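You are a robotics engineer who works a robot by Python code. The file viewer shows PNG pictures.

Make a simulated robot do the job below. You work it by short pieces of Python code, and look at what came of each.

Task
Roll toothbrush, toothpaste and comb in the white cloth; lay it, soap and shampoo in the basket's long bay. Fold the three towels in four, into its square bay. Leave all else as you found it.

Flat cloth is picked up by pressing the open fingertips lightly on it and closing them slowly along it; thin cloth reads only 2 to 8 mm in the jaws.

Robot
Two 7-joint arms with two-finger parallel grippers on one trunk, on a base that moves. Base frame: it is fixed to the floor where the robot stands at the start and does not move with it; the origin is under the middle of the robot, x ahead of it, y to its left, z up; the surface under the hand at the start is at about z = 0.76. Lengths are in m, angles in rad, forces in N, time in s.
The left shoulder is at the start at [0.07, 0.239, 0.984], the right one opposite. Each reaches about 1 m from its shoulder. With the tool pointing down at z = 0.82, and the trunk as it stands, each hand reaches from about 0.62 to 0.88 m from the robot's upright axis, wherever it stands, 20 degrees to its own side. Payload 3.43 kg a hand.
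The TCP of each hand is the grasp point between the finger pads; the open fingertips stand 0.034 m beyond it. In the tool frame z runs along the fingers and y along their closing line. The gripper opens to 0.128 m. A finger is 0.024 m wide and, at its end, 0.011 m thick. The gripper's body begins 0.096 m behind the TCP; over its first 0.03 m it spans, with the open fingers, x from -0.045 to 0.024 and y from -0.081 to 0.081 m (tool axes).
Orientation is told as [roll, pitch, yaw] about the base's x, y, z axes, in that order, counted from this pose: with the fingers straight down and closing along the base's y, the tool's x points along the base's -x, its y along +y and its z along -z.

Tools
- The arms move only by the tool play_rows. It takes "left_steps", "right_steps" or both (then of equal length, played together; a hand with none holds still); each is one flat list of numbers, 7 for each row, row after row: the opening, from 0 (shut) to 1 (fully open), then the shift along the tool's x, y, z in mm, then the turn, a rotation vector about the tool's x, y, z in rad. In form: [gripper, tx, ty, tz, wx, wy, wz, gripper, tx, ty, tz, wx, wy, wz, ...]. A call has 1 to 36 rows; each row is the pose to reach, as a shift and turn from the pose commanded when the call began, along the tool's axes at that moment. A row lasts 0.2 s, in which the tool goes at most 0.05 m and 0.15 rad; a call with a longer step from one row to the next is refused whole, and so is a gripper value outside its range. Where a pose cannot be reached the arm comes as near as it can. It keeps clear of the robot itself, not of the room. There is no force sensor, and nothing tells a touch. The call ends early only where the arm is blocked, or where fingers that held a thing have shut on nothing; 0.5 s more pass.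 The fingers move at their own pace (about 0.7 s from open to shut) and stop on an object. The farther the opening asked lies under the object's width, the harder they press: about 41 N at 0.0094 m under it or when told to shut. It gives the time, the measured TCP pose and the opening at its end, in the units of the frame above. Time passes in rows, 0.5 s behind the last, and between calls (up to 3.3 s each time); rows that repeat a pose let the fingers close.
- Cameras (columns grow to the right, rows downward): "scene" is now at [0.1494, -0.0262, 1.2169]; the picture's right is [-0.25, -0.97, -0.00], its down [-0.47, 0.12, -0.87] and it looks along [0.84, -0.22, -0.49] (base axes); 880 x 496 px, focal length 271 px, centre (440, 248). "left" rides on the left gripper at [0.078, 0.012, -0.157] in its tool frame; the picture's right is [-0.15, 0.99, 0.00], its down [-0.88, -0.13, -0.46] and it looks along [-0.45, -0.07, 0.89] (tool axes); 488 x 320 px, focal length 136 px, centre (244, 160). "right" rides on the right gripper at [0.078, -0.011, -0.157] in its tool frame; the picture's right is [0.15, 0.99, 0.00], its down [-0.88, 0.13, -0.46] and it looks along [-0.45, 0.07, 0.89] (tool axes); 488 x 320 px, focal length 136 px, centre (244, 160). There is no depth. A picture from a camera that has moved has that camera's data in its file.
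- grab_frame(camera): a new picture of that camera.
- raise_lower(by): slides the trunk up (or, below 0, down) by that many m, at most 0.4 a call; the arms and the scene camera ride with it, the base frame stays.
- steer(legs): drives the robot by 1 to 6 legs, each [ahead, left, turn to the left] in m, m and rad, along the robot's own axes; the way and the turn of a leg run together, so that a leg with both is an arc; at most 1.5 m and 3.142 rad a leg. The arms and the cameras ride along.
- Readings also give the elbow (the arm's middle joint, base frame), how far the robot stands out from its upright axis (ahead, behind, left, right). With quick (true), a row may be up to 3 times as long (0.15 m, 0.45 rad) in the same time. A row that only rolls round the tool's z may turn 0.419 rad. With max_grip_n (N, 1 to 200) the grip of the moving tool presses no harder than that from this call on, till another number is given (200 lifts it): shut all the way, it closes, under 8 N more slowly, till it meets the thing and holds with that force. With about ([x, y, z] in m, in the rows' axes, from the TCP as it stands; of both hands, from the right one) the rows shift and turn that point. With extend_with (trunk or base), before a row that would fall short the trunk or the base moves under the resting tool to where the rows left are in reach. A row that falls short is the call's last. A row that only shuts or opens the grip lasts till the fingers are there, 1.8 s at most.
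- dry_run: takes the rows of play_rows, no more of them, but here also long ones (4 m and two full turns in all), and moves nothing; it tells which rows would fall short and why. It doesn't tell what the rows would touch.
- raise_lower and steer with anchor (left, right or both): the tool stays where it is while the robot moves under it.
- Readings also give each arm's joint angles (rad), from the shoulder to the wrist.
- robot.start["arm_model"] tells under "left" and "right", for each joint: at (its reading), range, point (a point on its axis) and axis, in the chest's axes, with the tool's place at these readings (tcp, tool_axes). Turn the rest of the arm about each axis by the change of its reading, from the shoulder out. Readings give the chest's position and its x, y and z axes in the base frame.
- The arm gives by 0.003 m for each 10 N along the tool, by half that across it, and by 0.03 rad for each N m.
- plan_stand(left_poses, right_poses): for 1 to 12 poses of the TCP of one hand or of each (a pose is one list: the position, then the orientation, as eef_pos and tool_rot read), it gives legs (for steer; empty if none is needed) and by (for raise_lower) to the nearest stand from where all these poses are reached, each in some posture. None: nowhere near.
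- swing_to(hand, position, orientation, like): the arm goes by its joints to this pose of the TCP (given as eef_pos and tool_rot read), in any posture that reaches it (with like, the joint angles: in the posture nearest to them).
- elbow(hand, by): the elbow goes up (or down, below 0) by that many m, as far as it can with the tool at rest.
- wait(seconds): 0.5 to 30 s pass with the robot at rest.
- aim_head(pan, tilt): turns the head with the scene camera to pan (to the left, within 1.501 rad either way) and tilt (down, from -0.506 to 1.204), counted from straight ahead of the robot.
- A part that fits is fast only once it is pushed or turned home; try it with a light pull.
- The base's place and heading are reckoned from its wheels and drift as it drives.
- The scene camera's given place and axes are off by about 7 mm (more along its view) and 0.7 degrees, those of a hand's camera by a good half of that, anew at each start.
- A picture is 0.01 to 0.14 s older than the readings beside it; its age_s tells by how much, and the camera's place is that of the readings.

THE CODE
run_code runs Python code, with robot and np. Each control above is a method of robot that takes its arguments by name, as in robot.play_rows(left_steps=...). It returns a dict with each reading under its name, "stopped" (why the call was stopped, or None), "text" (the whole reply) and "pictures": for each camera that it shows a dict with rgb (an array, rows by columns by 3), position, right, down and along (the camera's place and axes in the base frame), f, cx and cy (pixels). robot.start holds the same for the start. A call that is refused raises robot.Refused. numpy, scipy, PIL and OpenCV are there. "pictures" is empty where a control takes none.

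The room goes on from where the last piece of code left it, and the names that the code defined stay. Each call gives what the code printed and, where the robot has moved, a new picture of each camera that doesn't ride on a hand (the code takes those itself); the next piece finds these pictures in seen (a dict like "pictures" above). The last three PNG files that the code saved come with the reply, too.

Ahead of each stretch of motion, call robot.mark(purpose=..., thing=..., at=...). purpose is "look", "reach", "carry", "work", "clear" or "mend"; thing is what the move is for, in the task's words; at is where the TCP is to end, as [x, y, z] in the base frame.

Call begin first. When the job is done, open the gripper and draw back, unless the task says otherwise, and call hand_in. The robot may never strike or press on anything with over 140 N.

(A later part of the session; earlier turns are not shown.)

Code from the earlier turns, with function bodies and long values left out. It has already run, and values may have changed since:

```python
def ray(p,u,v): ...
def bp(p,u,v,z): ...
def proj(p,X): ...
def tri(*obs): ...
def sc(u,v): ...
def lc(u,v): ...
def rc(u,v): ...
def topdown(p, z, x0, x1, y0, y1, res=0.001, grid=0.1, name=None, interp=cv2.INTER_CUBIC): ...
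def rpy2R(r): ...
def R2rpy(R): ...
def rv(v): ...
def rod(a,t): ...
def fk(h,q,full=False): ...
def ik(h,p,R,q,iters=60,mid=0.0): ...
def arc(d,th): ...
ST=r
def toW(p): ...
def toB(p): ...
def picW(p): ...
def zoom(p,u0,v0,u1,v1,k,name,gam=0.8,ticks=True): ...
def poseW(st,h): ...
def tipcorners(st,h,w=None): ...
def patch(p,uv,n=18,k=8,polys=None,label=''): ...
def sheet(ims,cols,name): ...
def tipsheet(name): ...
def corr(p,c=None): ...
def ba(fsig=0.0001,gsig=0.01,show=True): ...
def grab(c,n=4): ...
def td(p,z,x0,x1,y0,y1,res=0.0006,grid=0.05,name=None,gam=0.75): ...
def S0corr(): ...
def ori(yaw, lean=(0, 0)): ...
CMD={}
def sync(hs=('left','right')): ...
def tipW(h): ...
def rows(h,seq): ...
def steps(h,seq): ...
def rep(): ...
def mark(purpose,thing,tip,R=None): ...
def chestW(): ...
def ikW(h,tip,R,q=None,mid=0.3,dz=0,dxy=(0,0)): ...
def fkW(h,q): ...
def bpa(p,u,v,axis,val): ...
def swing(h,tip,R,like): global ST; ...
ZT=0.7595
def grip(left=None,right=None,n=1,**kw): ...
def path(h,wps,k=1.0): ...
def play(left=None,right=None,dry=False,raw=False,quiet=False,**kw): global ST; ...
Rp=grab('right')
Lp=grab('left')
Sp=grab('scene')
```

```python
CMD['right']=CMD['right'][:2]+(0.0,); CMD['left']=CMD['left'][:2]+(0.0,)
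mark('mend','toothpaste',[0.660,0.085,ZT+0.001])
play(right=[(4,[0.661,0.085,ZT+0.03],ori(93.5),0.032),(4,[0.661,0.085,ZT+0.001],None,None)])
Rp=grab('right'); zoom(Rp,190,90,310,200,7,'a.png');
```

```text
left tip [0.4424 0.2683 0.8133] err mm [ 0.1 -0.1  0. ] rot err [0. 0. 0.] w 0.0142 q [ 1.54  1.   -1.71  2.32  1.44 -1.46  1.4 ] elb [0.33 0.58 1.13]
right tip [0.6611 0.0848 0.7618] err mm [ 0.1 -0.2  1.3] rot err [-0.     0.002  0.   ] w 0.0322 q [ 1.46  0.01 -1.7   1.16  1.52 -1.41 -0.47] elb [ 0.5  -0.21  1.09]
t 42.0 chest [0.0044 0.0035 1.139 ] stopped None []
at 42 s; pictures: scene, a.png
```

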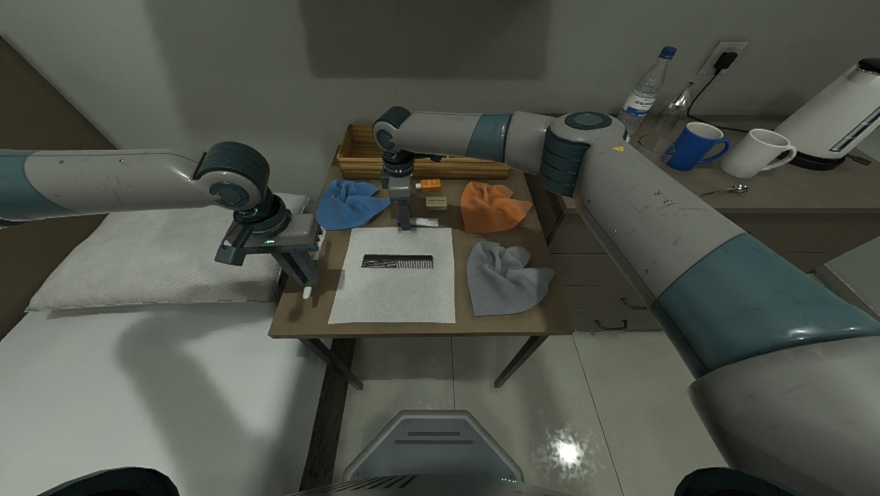

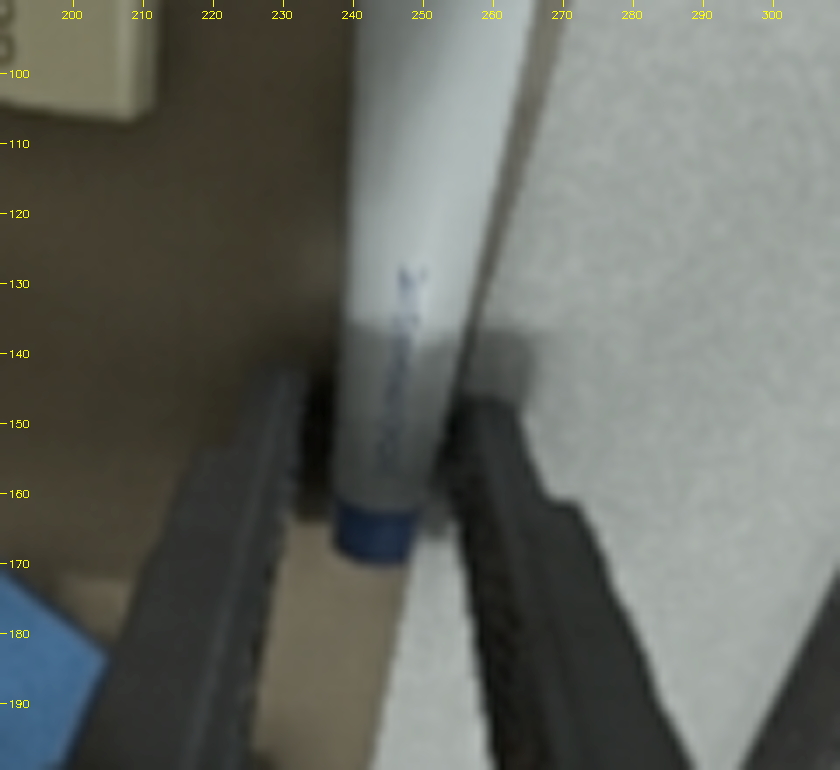

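```python
play(right=[(2,[0.6575,0.085,ZT+0.0024],None,0.023),(4,None,None,0.0)],max_grip_n=10)
if ST['right_gripper_width']>0.017:
    mark('carry','toothpaste',[0.524,0.103,ZT+0.011])
    play(right=[(4,[0.652,0.086,ZT+0.03],ori(93),None),(6,[0.535,0.101,ZT+0.04],ori(90.3),None),(3,[0.524,0.103,ZT+0.02],ori(90),None)],
         left=[(4,[0.46,0.30,ZT+0.065],ori(-15),None),(9,[0.50,0.35,ZT+0.07],ori(-70),None)])
Rp=grab('right'); Lp=grab('left')
zoom(Rp,170,70,320,220,5,'a.png');zoom(Lp,120,70,370,260,4,'b.png');
```

```text
left tip [0.4424 0.2684 0.8132] err mm [ 0.1  0.  -0.1] rot err [0.    0.    0.002] w 0.0142 q [ 1.54  1.   -1.71  2.32  1.44 -1.46  1.4 ] elb [0.33 0.58 1.13]
right tip [0.6575 0.0847 0.7621] err mm [-0.  -0.3  0.2] rot err [-0.002  0.002  0.   ] w 0.0197 q [ 1.46  0.01 -1.7   1.18  1.52 -1.41 -0.46] elb [ 0.5  -0.21  1.09]
t 43.7 chest [0.0044 0.0035 1.1389] stopped None []
left tip [0.5001 0.3502 0.829 ] err mm [ 0.1  0.2 -0.5] rot err [-0.002 -0.001  0.004] w 0.0142 q [ 1.59  1.12 -1.71  2.11  1.51 -1.46 -0.22] elb [0.29 0.61 1.14]
right tip [0.5235 0.1032 0.7788] err mm [-0.5  0.2 -0.7] rot err [-0.003 -0.     0.   ] w 0.0197 q [ 1.5   0.06 -1.72  1.65  1.48 -1.42  0.04] elb [ 0.5  -0.23  1.1 ]
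t 46.8 chest [0.0043 0.0038 1.1398] stopped None []
at 47 s; pictures: scene, a.png, b.png
```

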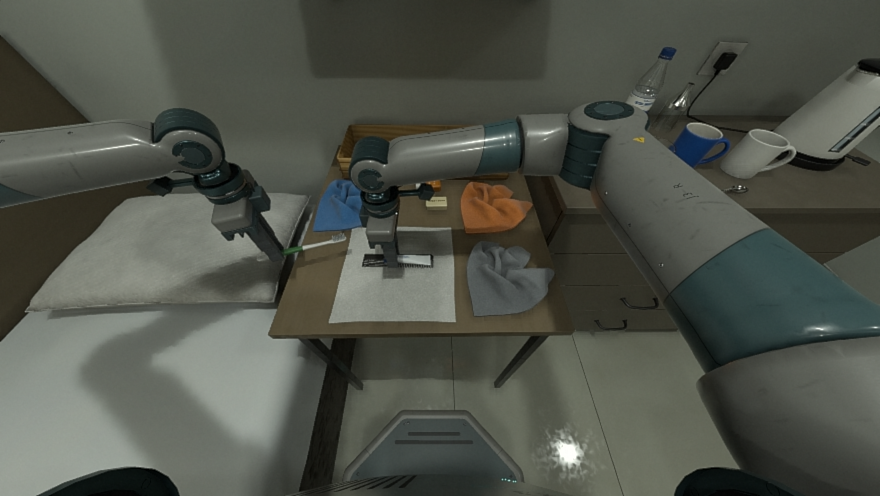

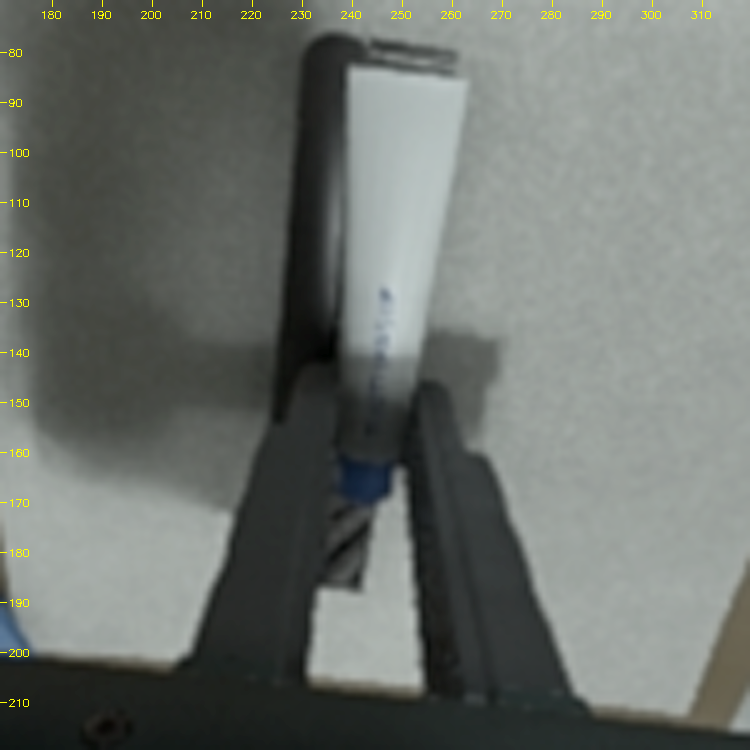

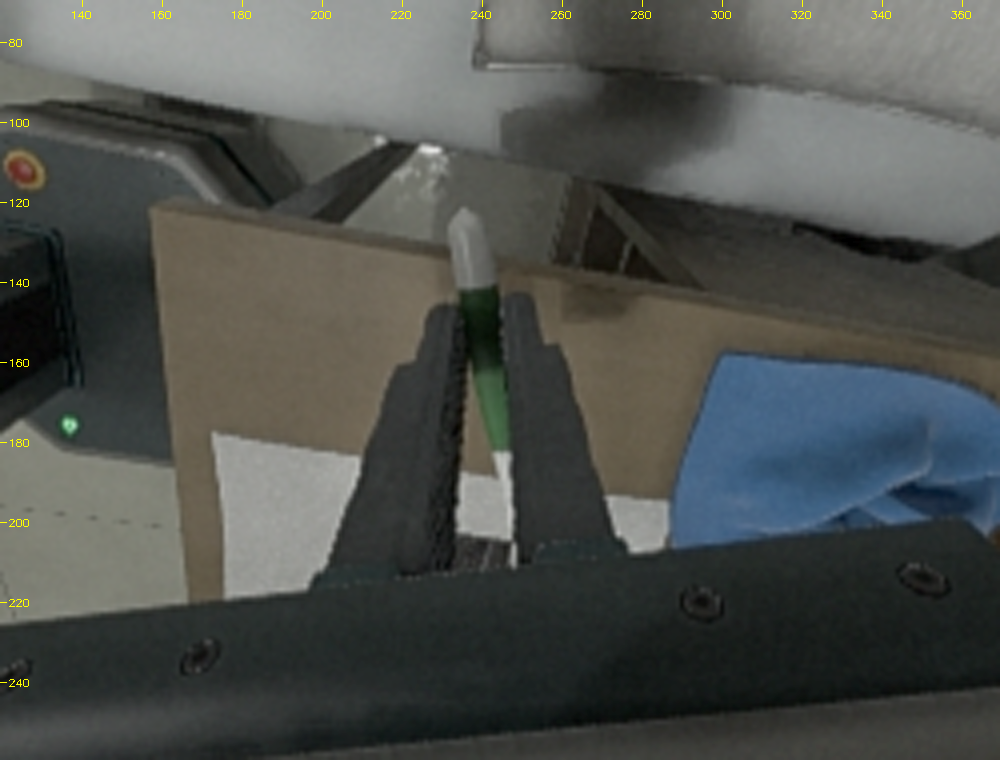

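```python
play(right=[(2,[0.524,0.103,ZT+0.0108],None,None)],quiet=True)
print(tipW('right')-CMD['right'][0])
mark('clear','toothpaste',[0.62,-0.03,ZT+0.06])
grip(right=0.032,n=2,quiet=True)
mark('carry','toothbrush',[0.543,0.148,ZT+0.012])
play(right=[(3,[0.526,0.098,ZT+0.05],None,None),(6,[0.62,-0.03,ZT+0.06],None,0.03)],
     left=[(3,None,None,None),(7,[0.541,0.165,ZT+0.055],ori(-88),None),(3,[0.543,0.149,ZT+0.028],ori(-90),None)])
Rp=grab('right'); Lp=grab('left')
td(Rp,ZT+0.012,0.46,0.68,-0.06,0.26,res=0.0003,grid=0.02,name='a.png');zoom(Lp,170,90,330,220,6,'b.png');
```

```text
[ 0.0001 -0.0002 -0.0004]
left tip [0.5423 0.1553 0.8042] err mm [-0.7  6.3 16.7] rot err [ 0.    -0.002  0.021] w 0.0 q [ 1.55  0.64 -1.72  1.98  1.48 -1.43 -0.2 ] elb [0.43 0.47 1.13]
right tip [ 0.6197 -0.0307  0.8191] err mm [-0.3 -0.7 -0.4] rot err [ 0.    -0.002  0.002] w 0.0287 q [ 1.56  0.32 -1.69  1.6   1.55 -1.45 -0.29] elb [ 0.49 -0.34  1.13]
t 51.4 chest [0.0049 0.0021 1.139 ] stopped stopped in row 12 (left hand): the held thing left the tool; the commanded pose is now the measured one []
Traceback (most recent call last):
  File "code26", line 7, in <module>
    play(right=[(3,[0.526,0.098,ZT+0.05],None,None),(6,[0.62,-0.03,ZT+0.06],None,0.03)],
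    ~~~~^^^^^^^^^^^^^^^^^^^^^^^^^^^^^^^^^^^^^^^^^^^^^^^^^^^^^^^^^^^^^^^^^^^^^^^^^^^^^^^^
  File "code19", line 36, in play
    raise RuntimeError('stopped: '+str(ST['stopped']))
RuntimeError: stopped: stopped in row 12 (left hand): the held thing left the tool; the commanded pose is now the measured one
at 51 s; pictures: scene
```

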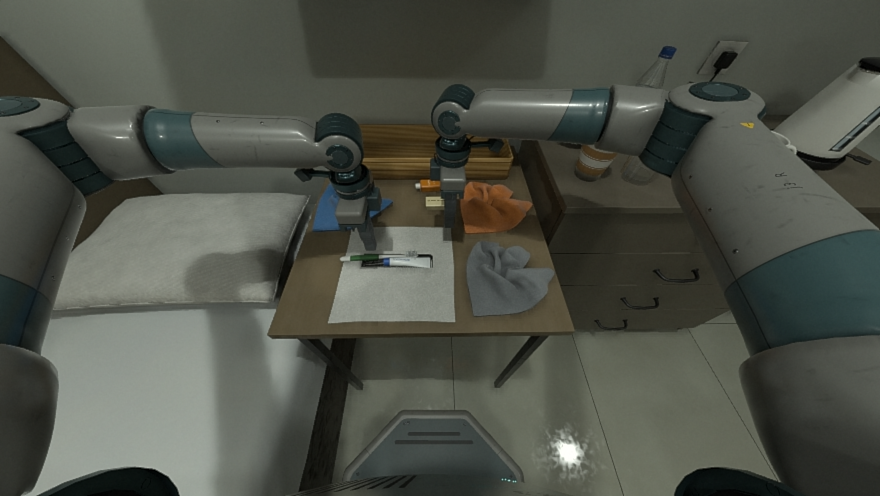

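```python
sync()
CMD['left']=CMD['left'][:2]+(0.0,); CMD['right']=CMD['right'][:2]+(0.029,)
Rp=grab('right'); Lp=grab('left'); Sp=grab('scene')
td(Rp,ZT+0.012,0.46,0.68,-0.06,0.28,res=0.0003,grid=0.02,name='a.png');td(Lp,ZT+0.012,0.46,0.68,-0.06,0.28,res=0.0003,grid=0.02,name='b.png');td(Sp,ZT+0.012,0.46,0.68,-0.06,0.28,res=0.0003,grid=0.02,name='c.png');
```

```text
at 51 s; pictures: a.png, b.png, c.png
```

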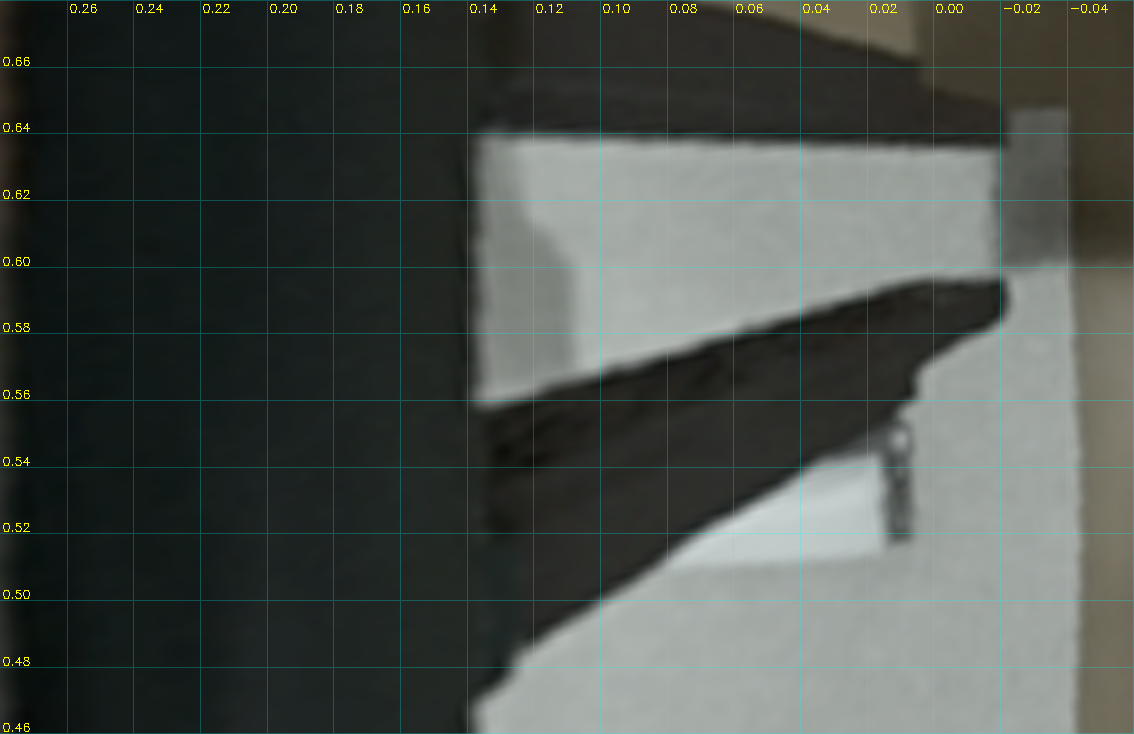

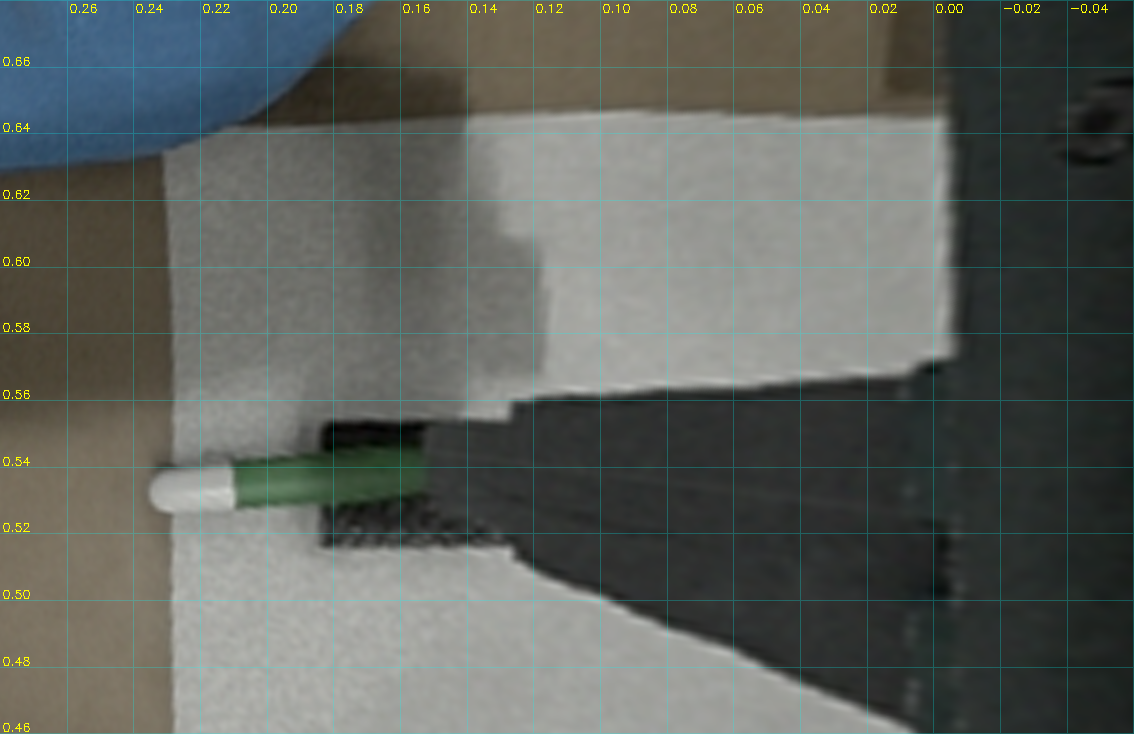

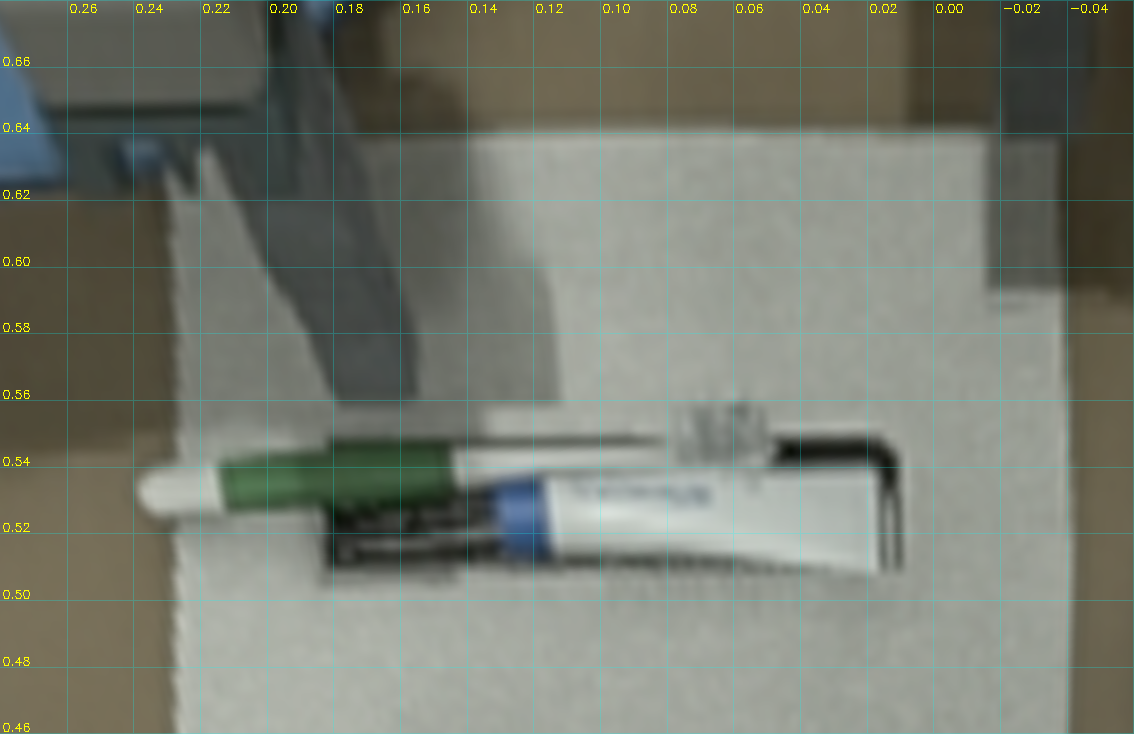

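```python
mark('mend','toothbrush',[0.541,0.157,ZT+0.0095])
play(left=[(3,[0.536,0.203,ZT+0.035],ori(-86.5),0.028),(3,[0.535,0.203,ZT+0.0085],None,None),(1,None,None,0.018),(4,None,None,0.0)],max_grip_n=15)
if ST['left_gripper_width']>0.01:
    play(left=[(2,[0.536,0.198,ZT+0.0115],ori(-86.7),None),(5,[0.541,0.157,ZT+0.0105],ori(-88.5),None)])
Lp=grab('left'); Sp=grab('scene')
zoom(Lp,170,90,330,220,6,'b.png');td(Sp,ZT+0.012,0.46,0.68,-0.06,0.28,res=0.0003,grid=0.02,name='c.png');
```

```text
left tip [0.5349 0.2035 0.7675] err mm [-0.1  0.5 -0.5] rot err [ 0.002  0.004 -0.003] w 0.0139 q [ 1.48  0.75 -1.74  2.    1.42 -1.4  -0.24] elb [0.4  0.51 1.1 ]
right tip [ 0.6197 -0.0304  0.8191] err mm [-0.   0.3  0. ] rot err [0. 0. 0.] w 0.0287 q [ 1.56  0.32 -1.69  1.6   1.55 -1.45 -0.29] elb [ 0.49 -0.34  1.13]
t 55.1 chest [0.0047 0.0024 1.139 ] stopped None []
left tip [0.5407 0.1577 0.77  ] err mm [-0.3  0.7  0. ] rot err [-0.002 -0.     0.003] w 0.0139 q [ 1.49  0.64 -1.74  1.97  1.42 -1.4  -0.2 ] elb [0.43 0.47 1.1 ]
right tip [ 0.6197 -0.0305  0.8191] err mm [-0.   0.2  0. ] rot err [0. 0. 0.] w 0.0287 q [ 1.56  0.32 -1.69  1.6   1.55 -1.45 -0.29] elb [ 0.49 -0.34  1.13]
t 57.6 chest [0.0048 0.0022 1.1393] stopped None []
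at 58 s; pictures: scene, b.png, c.png
```

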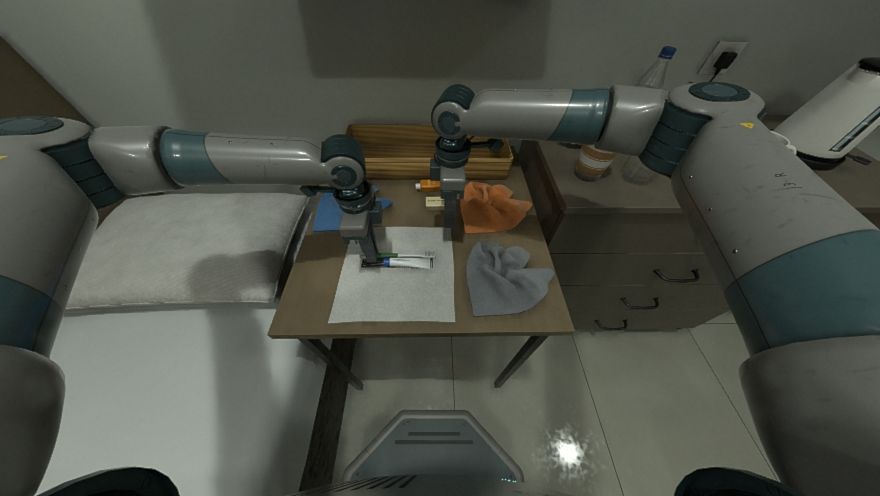

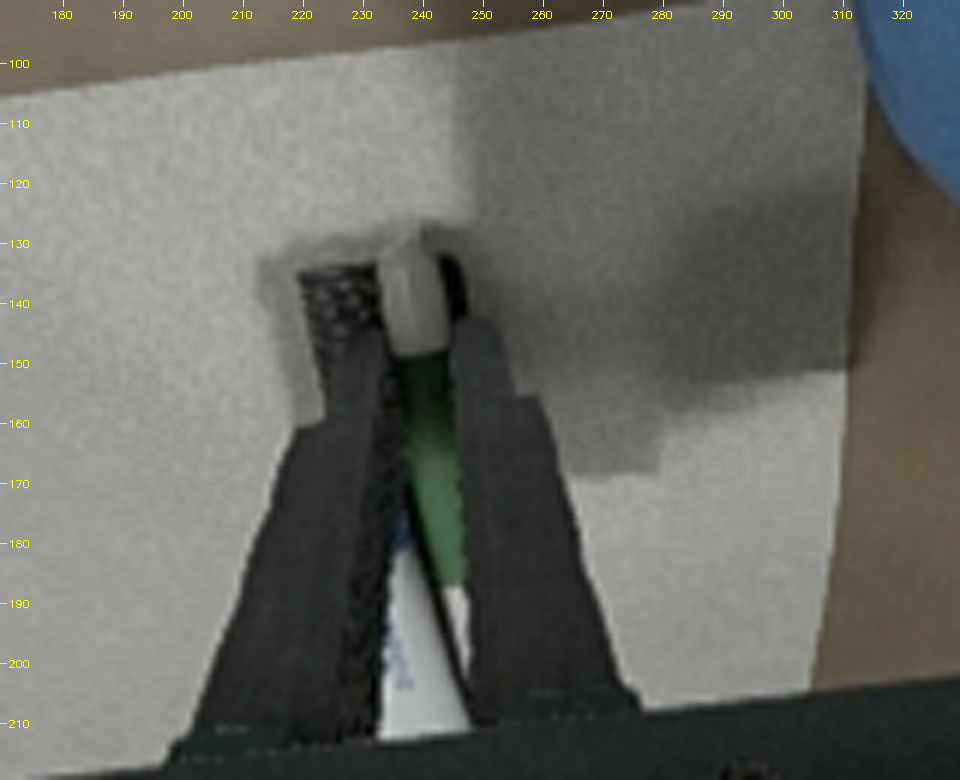

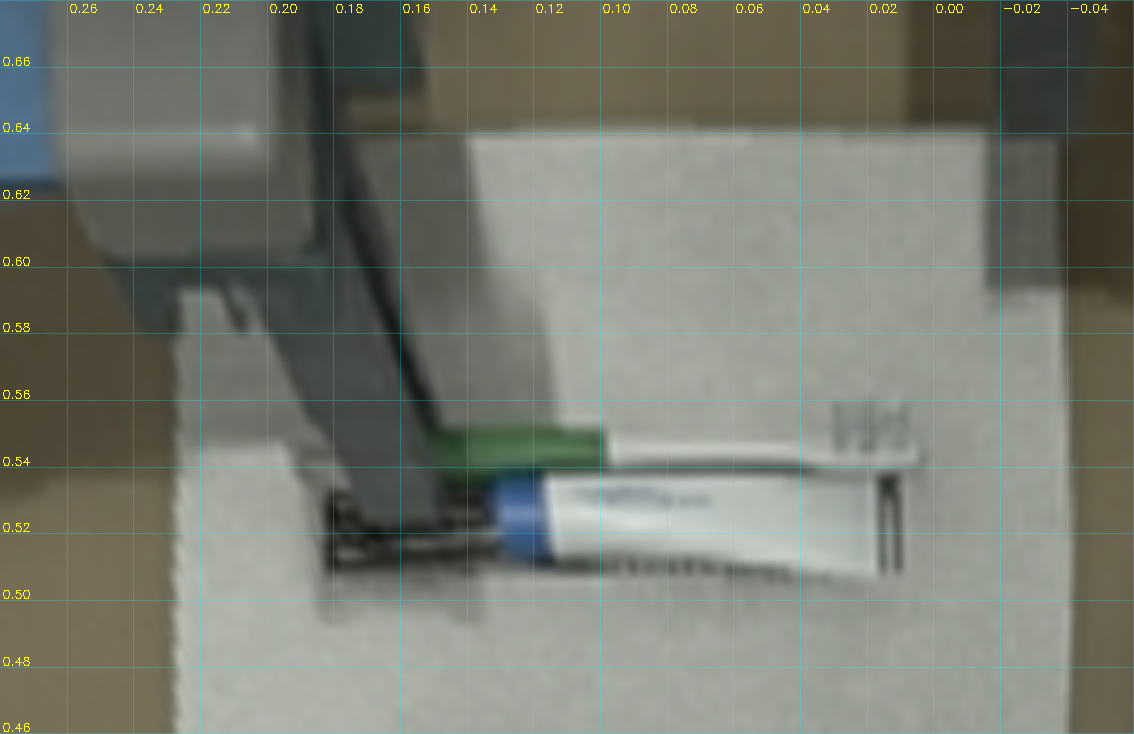

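```python
mark('clear','toothbrush',[0.55,0.158,ZT+0.045])
play(left=[(1,[0.541,0.157,ZT+0.0095],None,None),(1,None,None,0.026),(1,None,None,None)],quiet=True)
mark('reach','white cloth',[0.625,0.165,ZT])
play(left=[(3,[0.548,0.158,ZT+0.045],ori(-89),None),(4,[0.619,0.165,ZT+0.035],ori(-90),0.031),(4,[0.624,0.165,ZT+0.0003],None,None)],
     right=[(7,[0.625,0.022,ZT+0.03],ori(90),0.031),(4,[0.626,0.025,ZT+0.0003],None,None)],max_grip_n=200)
Lp=grab('left'); Rp=grab('right')
zoom(Lp,130,50,330,220,5,'a.png');zoom(Rp,160,50,360,220,5,'b.png');
```

```text
left tip [0.6238 0.1653 0.761 ] err mm [-0.2  0.3  1.2] rot err [ 0.002 -0.002 -0.   ] w 0.031 q [ 1.48  0.57 -1.72  1.68  1.47 -1.38 -0.45] elb [0.45 0.45 1.1 ]
right tip [0.626  0.0254 0.7617] err mm [-0.   0.4  1.9] rot err [-0.002 -0.003  0.002] w 0.029 q [ 1.48  0.18 -1.71  1.45  1.49 -1.4  -0.29] elb [ 0.49 -0.28  1.09]
t 61.5 chest [0.0043 0.0023 1.1383] stopped None []
at 62 s; pictures: scene, a.png, b.png
```

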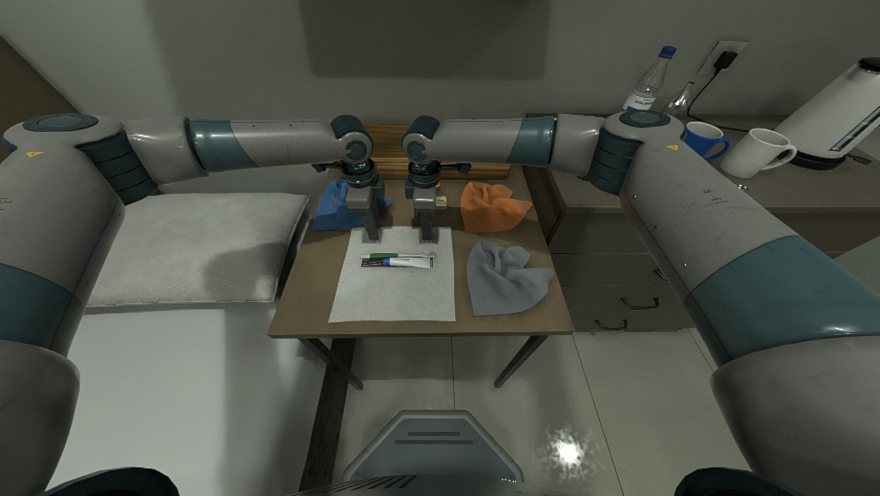

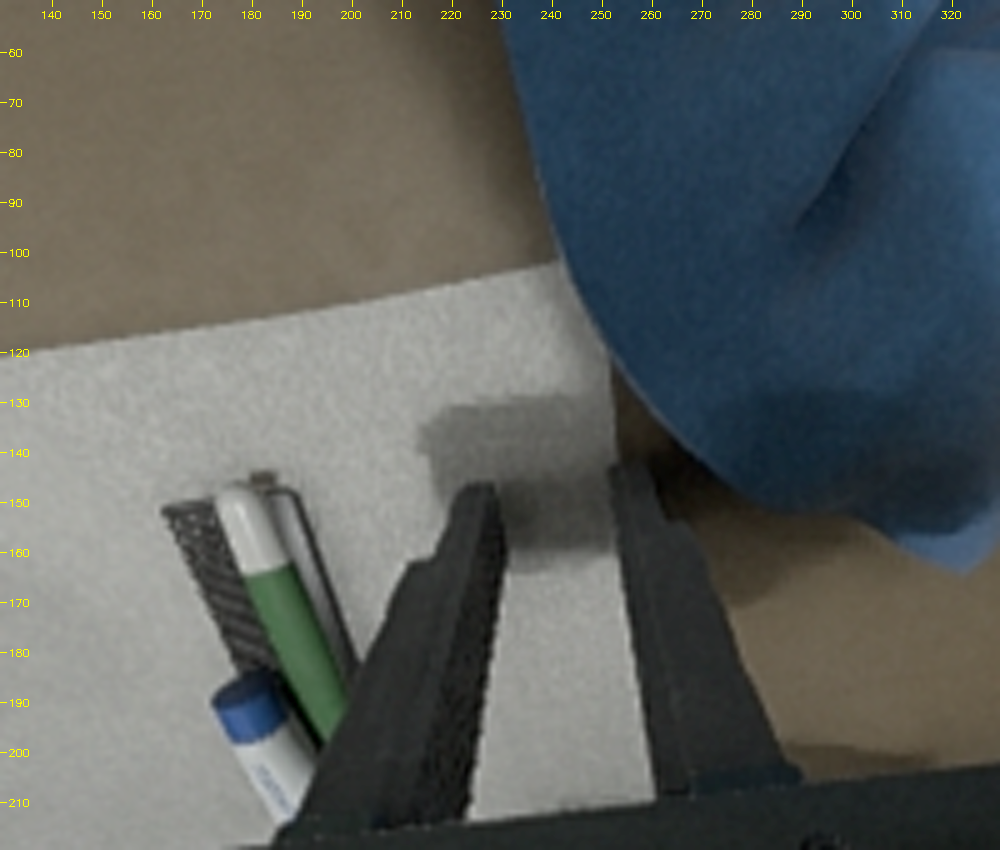

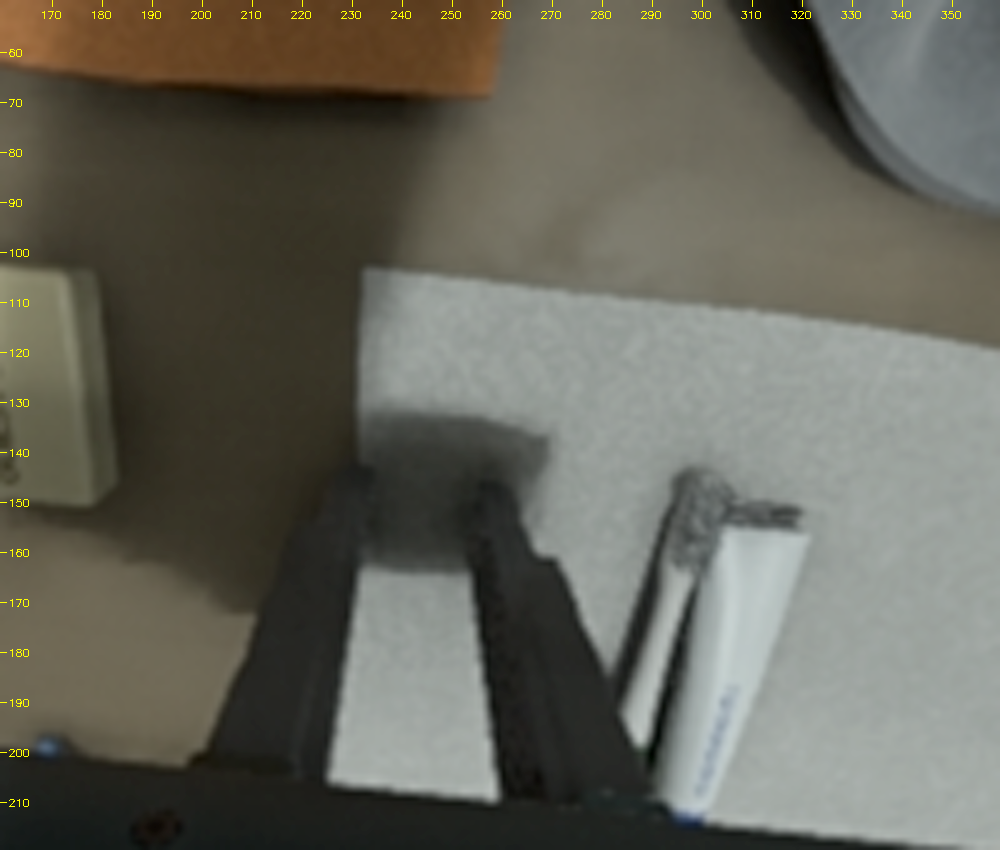

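```python
def pinchseq(h,side,ws,hold=2,dz=0.0):
    # side: +1/-1 = the finger at tool +y/-y stays put; 0 = both move
    p,R,g=CMD[h]; w0=ST[h+'_gripper_width']; s=[]
    for w in ws:
        s.append((p+side*R[:,1]*(w0-max(w,0.004))/2+[0,0,dz],R,w))
    return s+[s[-1]]*hold
mark('work','white cloth',[0.611,0.165,ZT])
ws=[0.025,0.019,0.013,0.0]
play(left=pinchseq('left',-1,ws),right=pinchseq('right',1,ws),raw=True)
Lp=grab('left'); Rp=grab('right')
zoom(Lp,130,50,330,220,5,'a.png');zoom(Rp,160,50,360,220,5,'b.png');
```

```text
left tip [0.6105 0.1653 0.761 ] err mm [-0.   0.3  1.2] rot err [-0.002 -0.007 -0.   ] w 0.0017 q [ 1.48  0.59 -1.72  1.73  1.45 -1.38 -0.42] elb [0.44 0.45 1.1 ]
right tip [0.6143 0.0255 0.7618] err mm [0.8 0.5 2. ] rot err [ 0.    -0.003  0.   ] w 0.0067 q [ 1.48  0.19 -1.73  1.49  1.49 -1.39 -0.25] elb [ 0.49 -0.29  1.1 ]
t 62.8 chest [0.0045 0.0024 1.1381] stopped None []
at 63 s; pictures: scene, a.png, b.png
```

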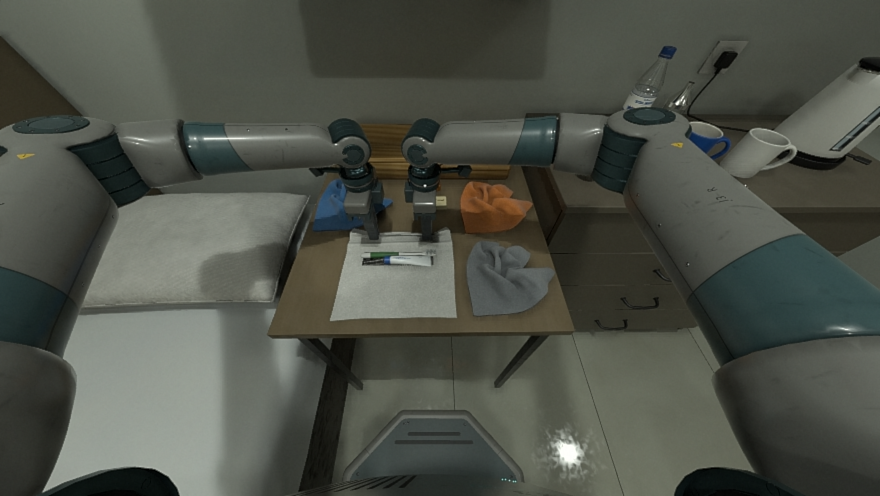

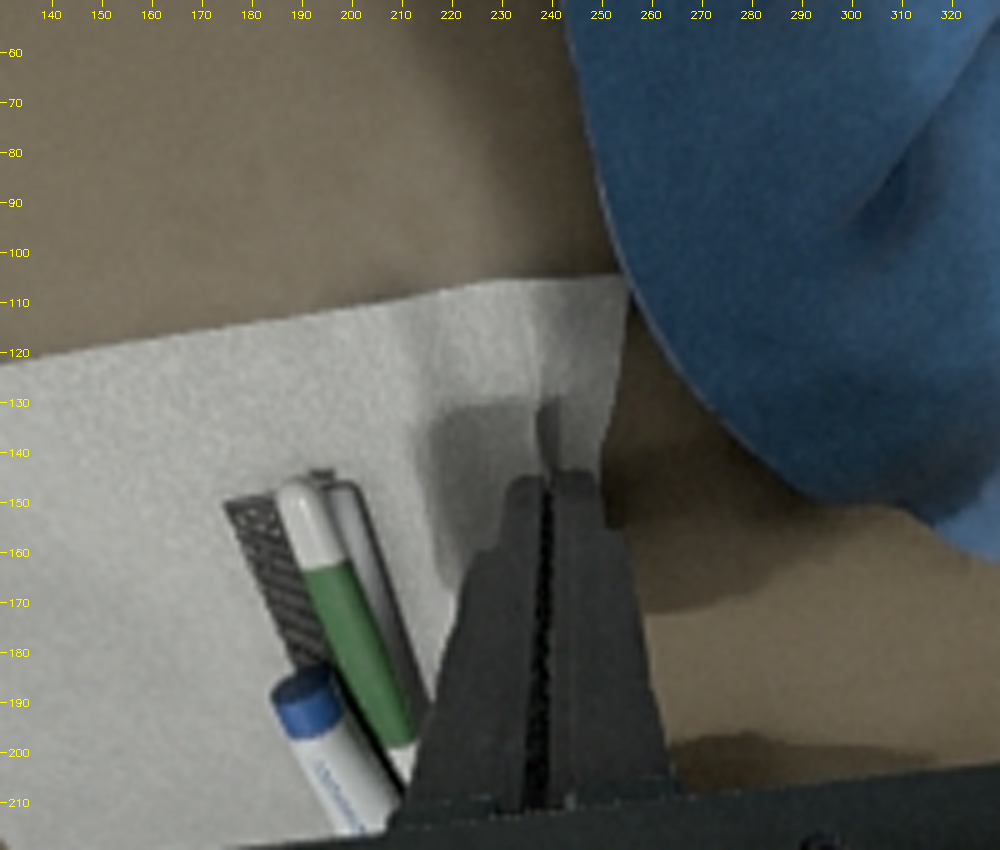

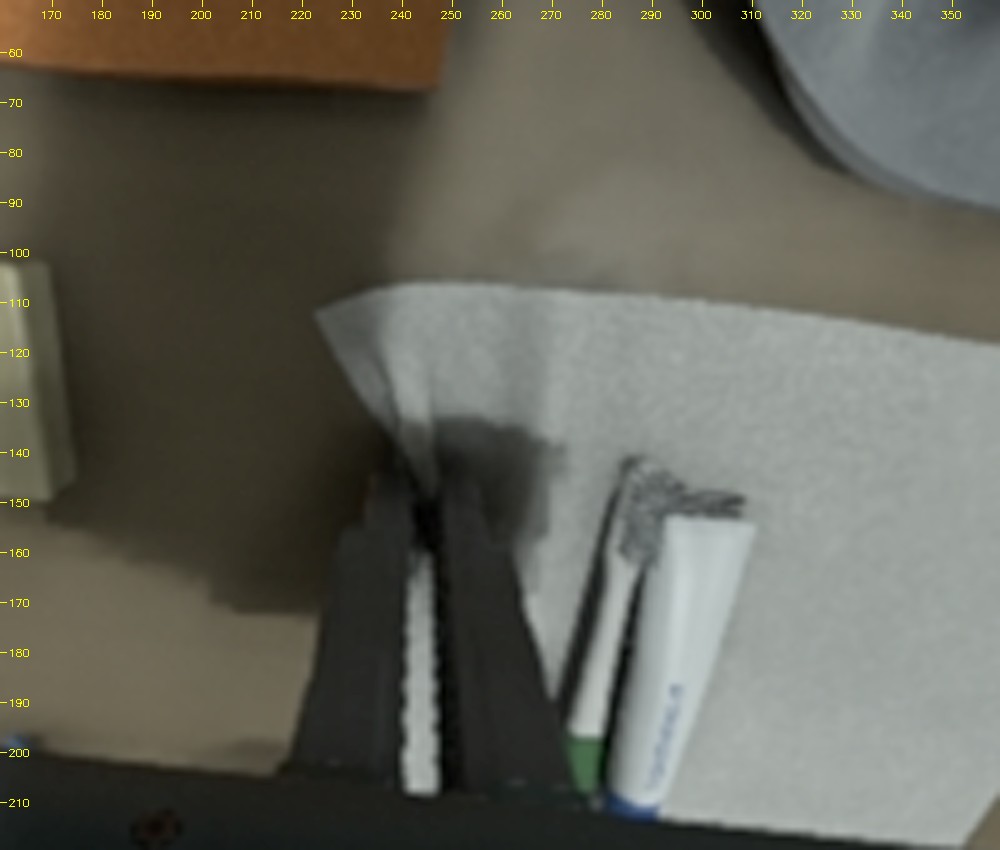

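```python
mark('work','white cloth',[0.512,0.165,ZT+0.036])
play(left=[(4,[0.603,0.165,ZT+0.028],ori(-90,(-8,0)),None)],right=[(4,[0.605,0.025,ZT+0.028],ori(90,(-8,0)),None)])
Lp=grab('left'); Rp=grab('right'); Sp=grab('scene')
zoom(Lp,130,50,330,220,5,'a.png');zoom(Rp,160,50,360,220,5,'b.png');zoom(Sp,300,180,480,330,6,'c.png');
```

```text
left tip [0.6027 0.1652 0.7874] err mm [-0.3  0.2 -0.1] rot err [0.004 0.004 0.002] w 0.0017 q [ 1.54  0.64 -1.74  1.9   1.34 -1.36 -0.27] elb [0.43 0.47 1.12]
right tip [0.6054 0.0253 0.7877] err mm [0.4 0.3 0.2] rot err [-0.002  0.004  0.   ] w 0.0067 q [ 1.54  0.22 -1.74  1.67  1.38 -1.39 -0.09] elb [ 0.49 -0.3   1.12]
t 64.3 chest [0.0049 0.0025 1.1364] stopped None []
at 64 s; pictures: scene, a.png, b.png, c.png
```

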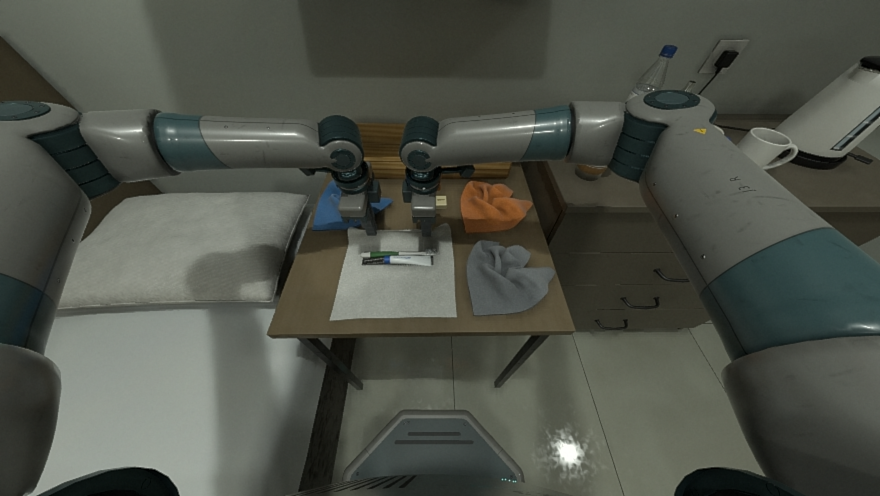

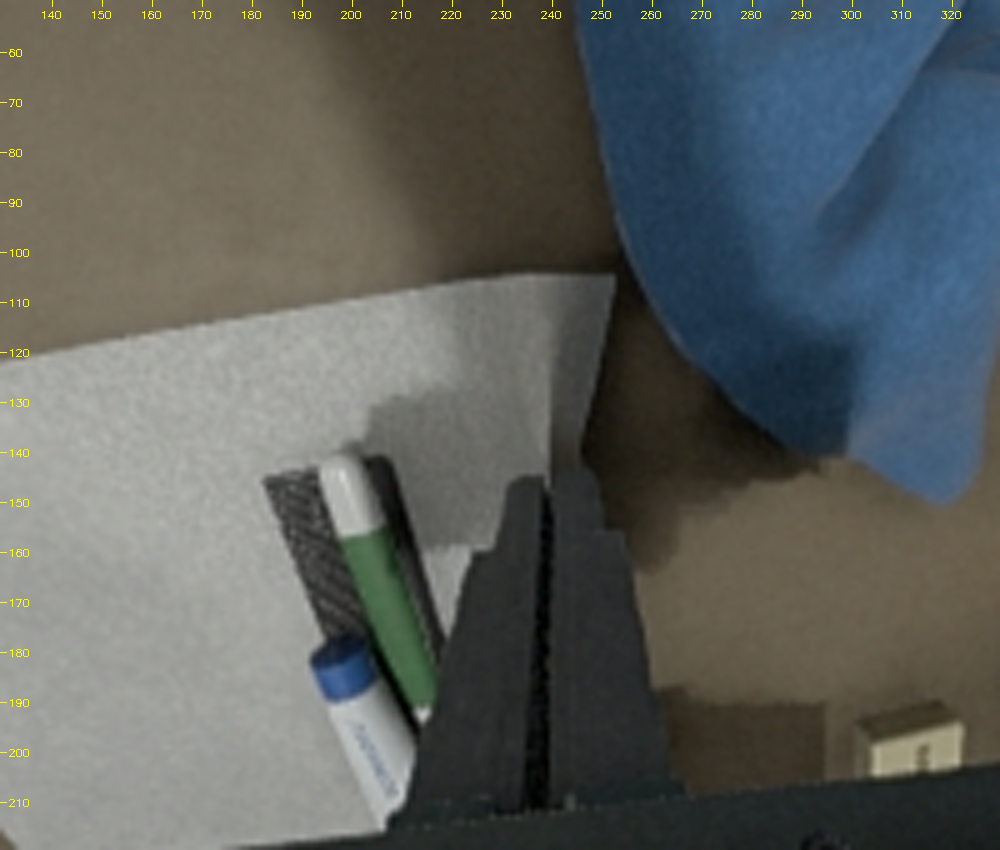

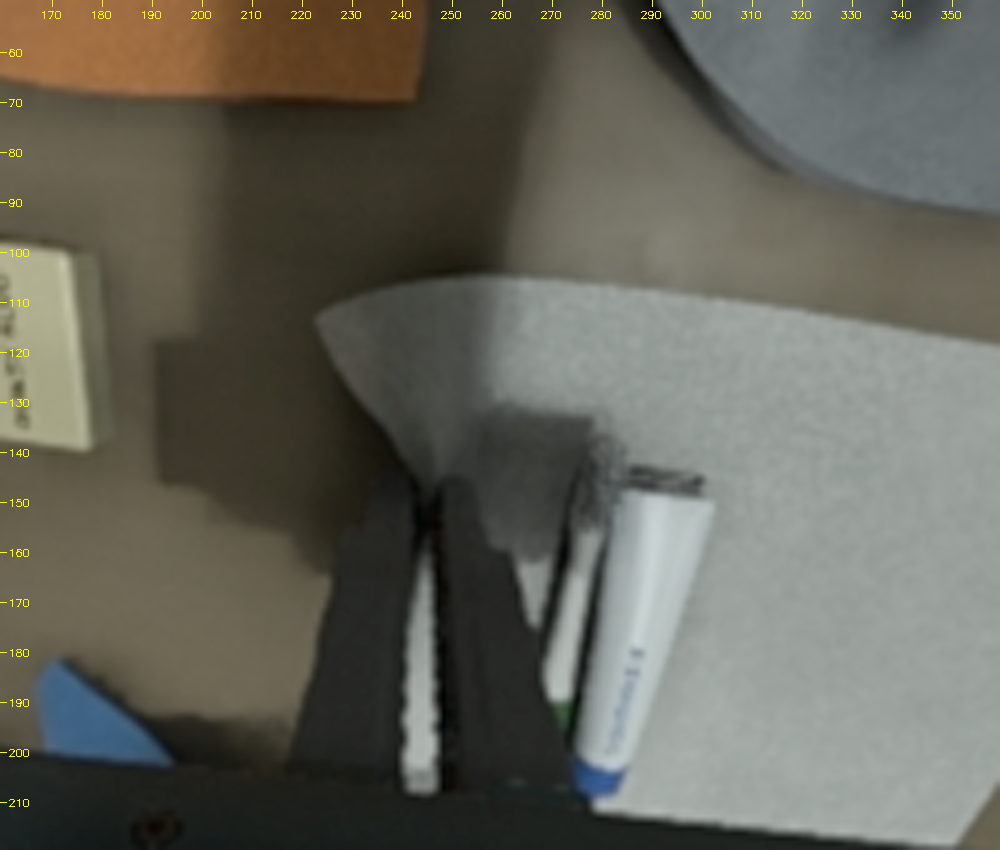

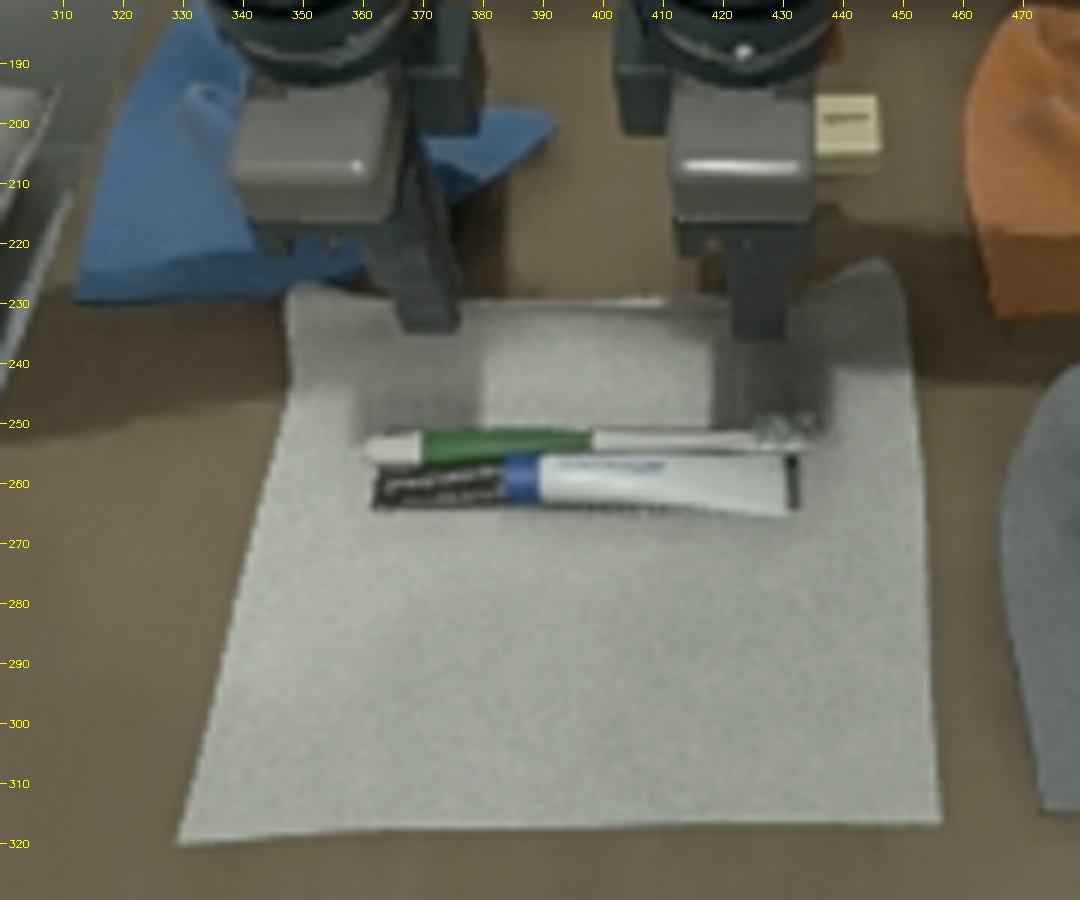

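```python
print('comb near edge',bp(Sp,362,264,ZT+0.005),bp(Sp,432,264,ZT+0.005),'cloth near',bp(Sp,329,320,ZT+0.002),bp(Sp,456.5,317,ZT+0.002))
def both(wl,yl=0.165,yr=0.025):
    return dict(left=[(n,None if x is None else [x,yl,ZT+z],None if a is None else ori(-90,(a,0)),g) for n,x,z,a,g in wl],right=[(n,None if x is None else [x,yr,ZT+z],None if a is None else ori(90,(a,0)),g) for n,x,z,a,g in wl])
play(**both([(3,0.578,0.051,-22,None),(3,0.548,0.051,-36,None),(3,0.526,0.040,-48,None)]))
Lp=grab('left'); Rp=grab('right'); Sp=grab('scene')
zoom(Lp,130,50,330,220,5,'a.png');zoom(Rp,160,50,360,220,5,'b.png');zoom(Sp,300,180,480,330,6,'c.png');
```

```text
comb near edge [0.5193 0.1823 0.7645] [0.5215 0.011  0.7645] cloth near [0.3768 0.228  0.7615] [ 0.3858 -0.0446  0.7615]
left tip [0.5273 0.1646 0.7977] err mm [ 1.3 -0.4 -1.8] rot err [0.007 0.002 0.001] w 0.0017 q [ 1.33  0.67 -1.95  2.52  0.25 -1.74  0.34] elb [0.41 0.48 1.04]
right tip [0.526  0.0253 0.7991] err mm [-0.   0.3 -0.4] rot err [-0.002 -0.     0.   ] w 0.0064 q [ 1.5   0.08 -2.03  2.25  0.57 -1.82  0.7 ] elb [ 0.5  -0.24  1.09]
t 66.8 chest [0.0039 0.0027 1.139 ] stopped None []
at 68 s; pictures: scene, a.png, b.png, c.png
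```

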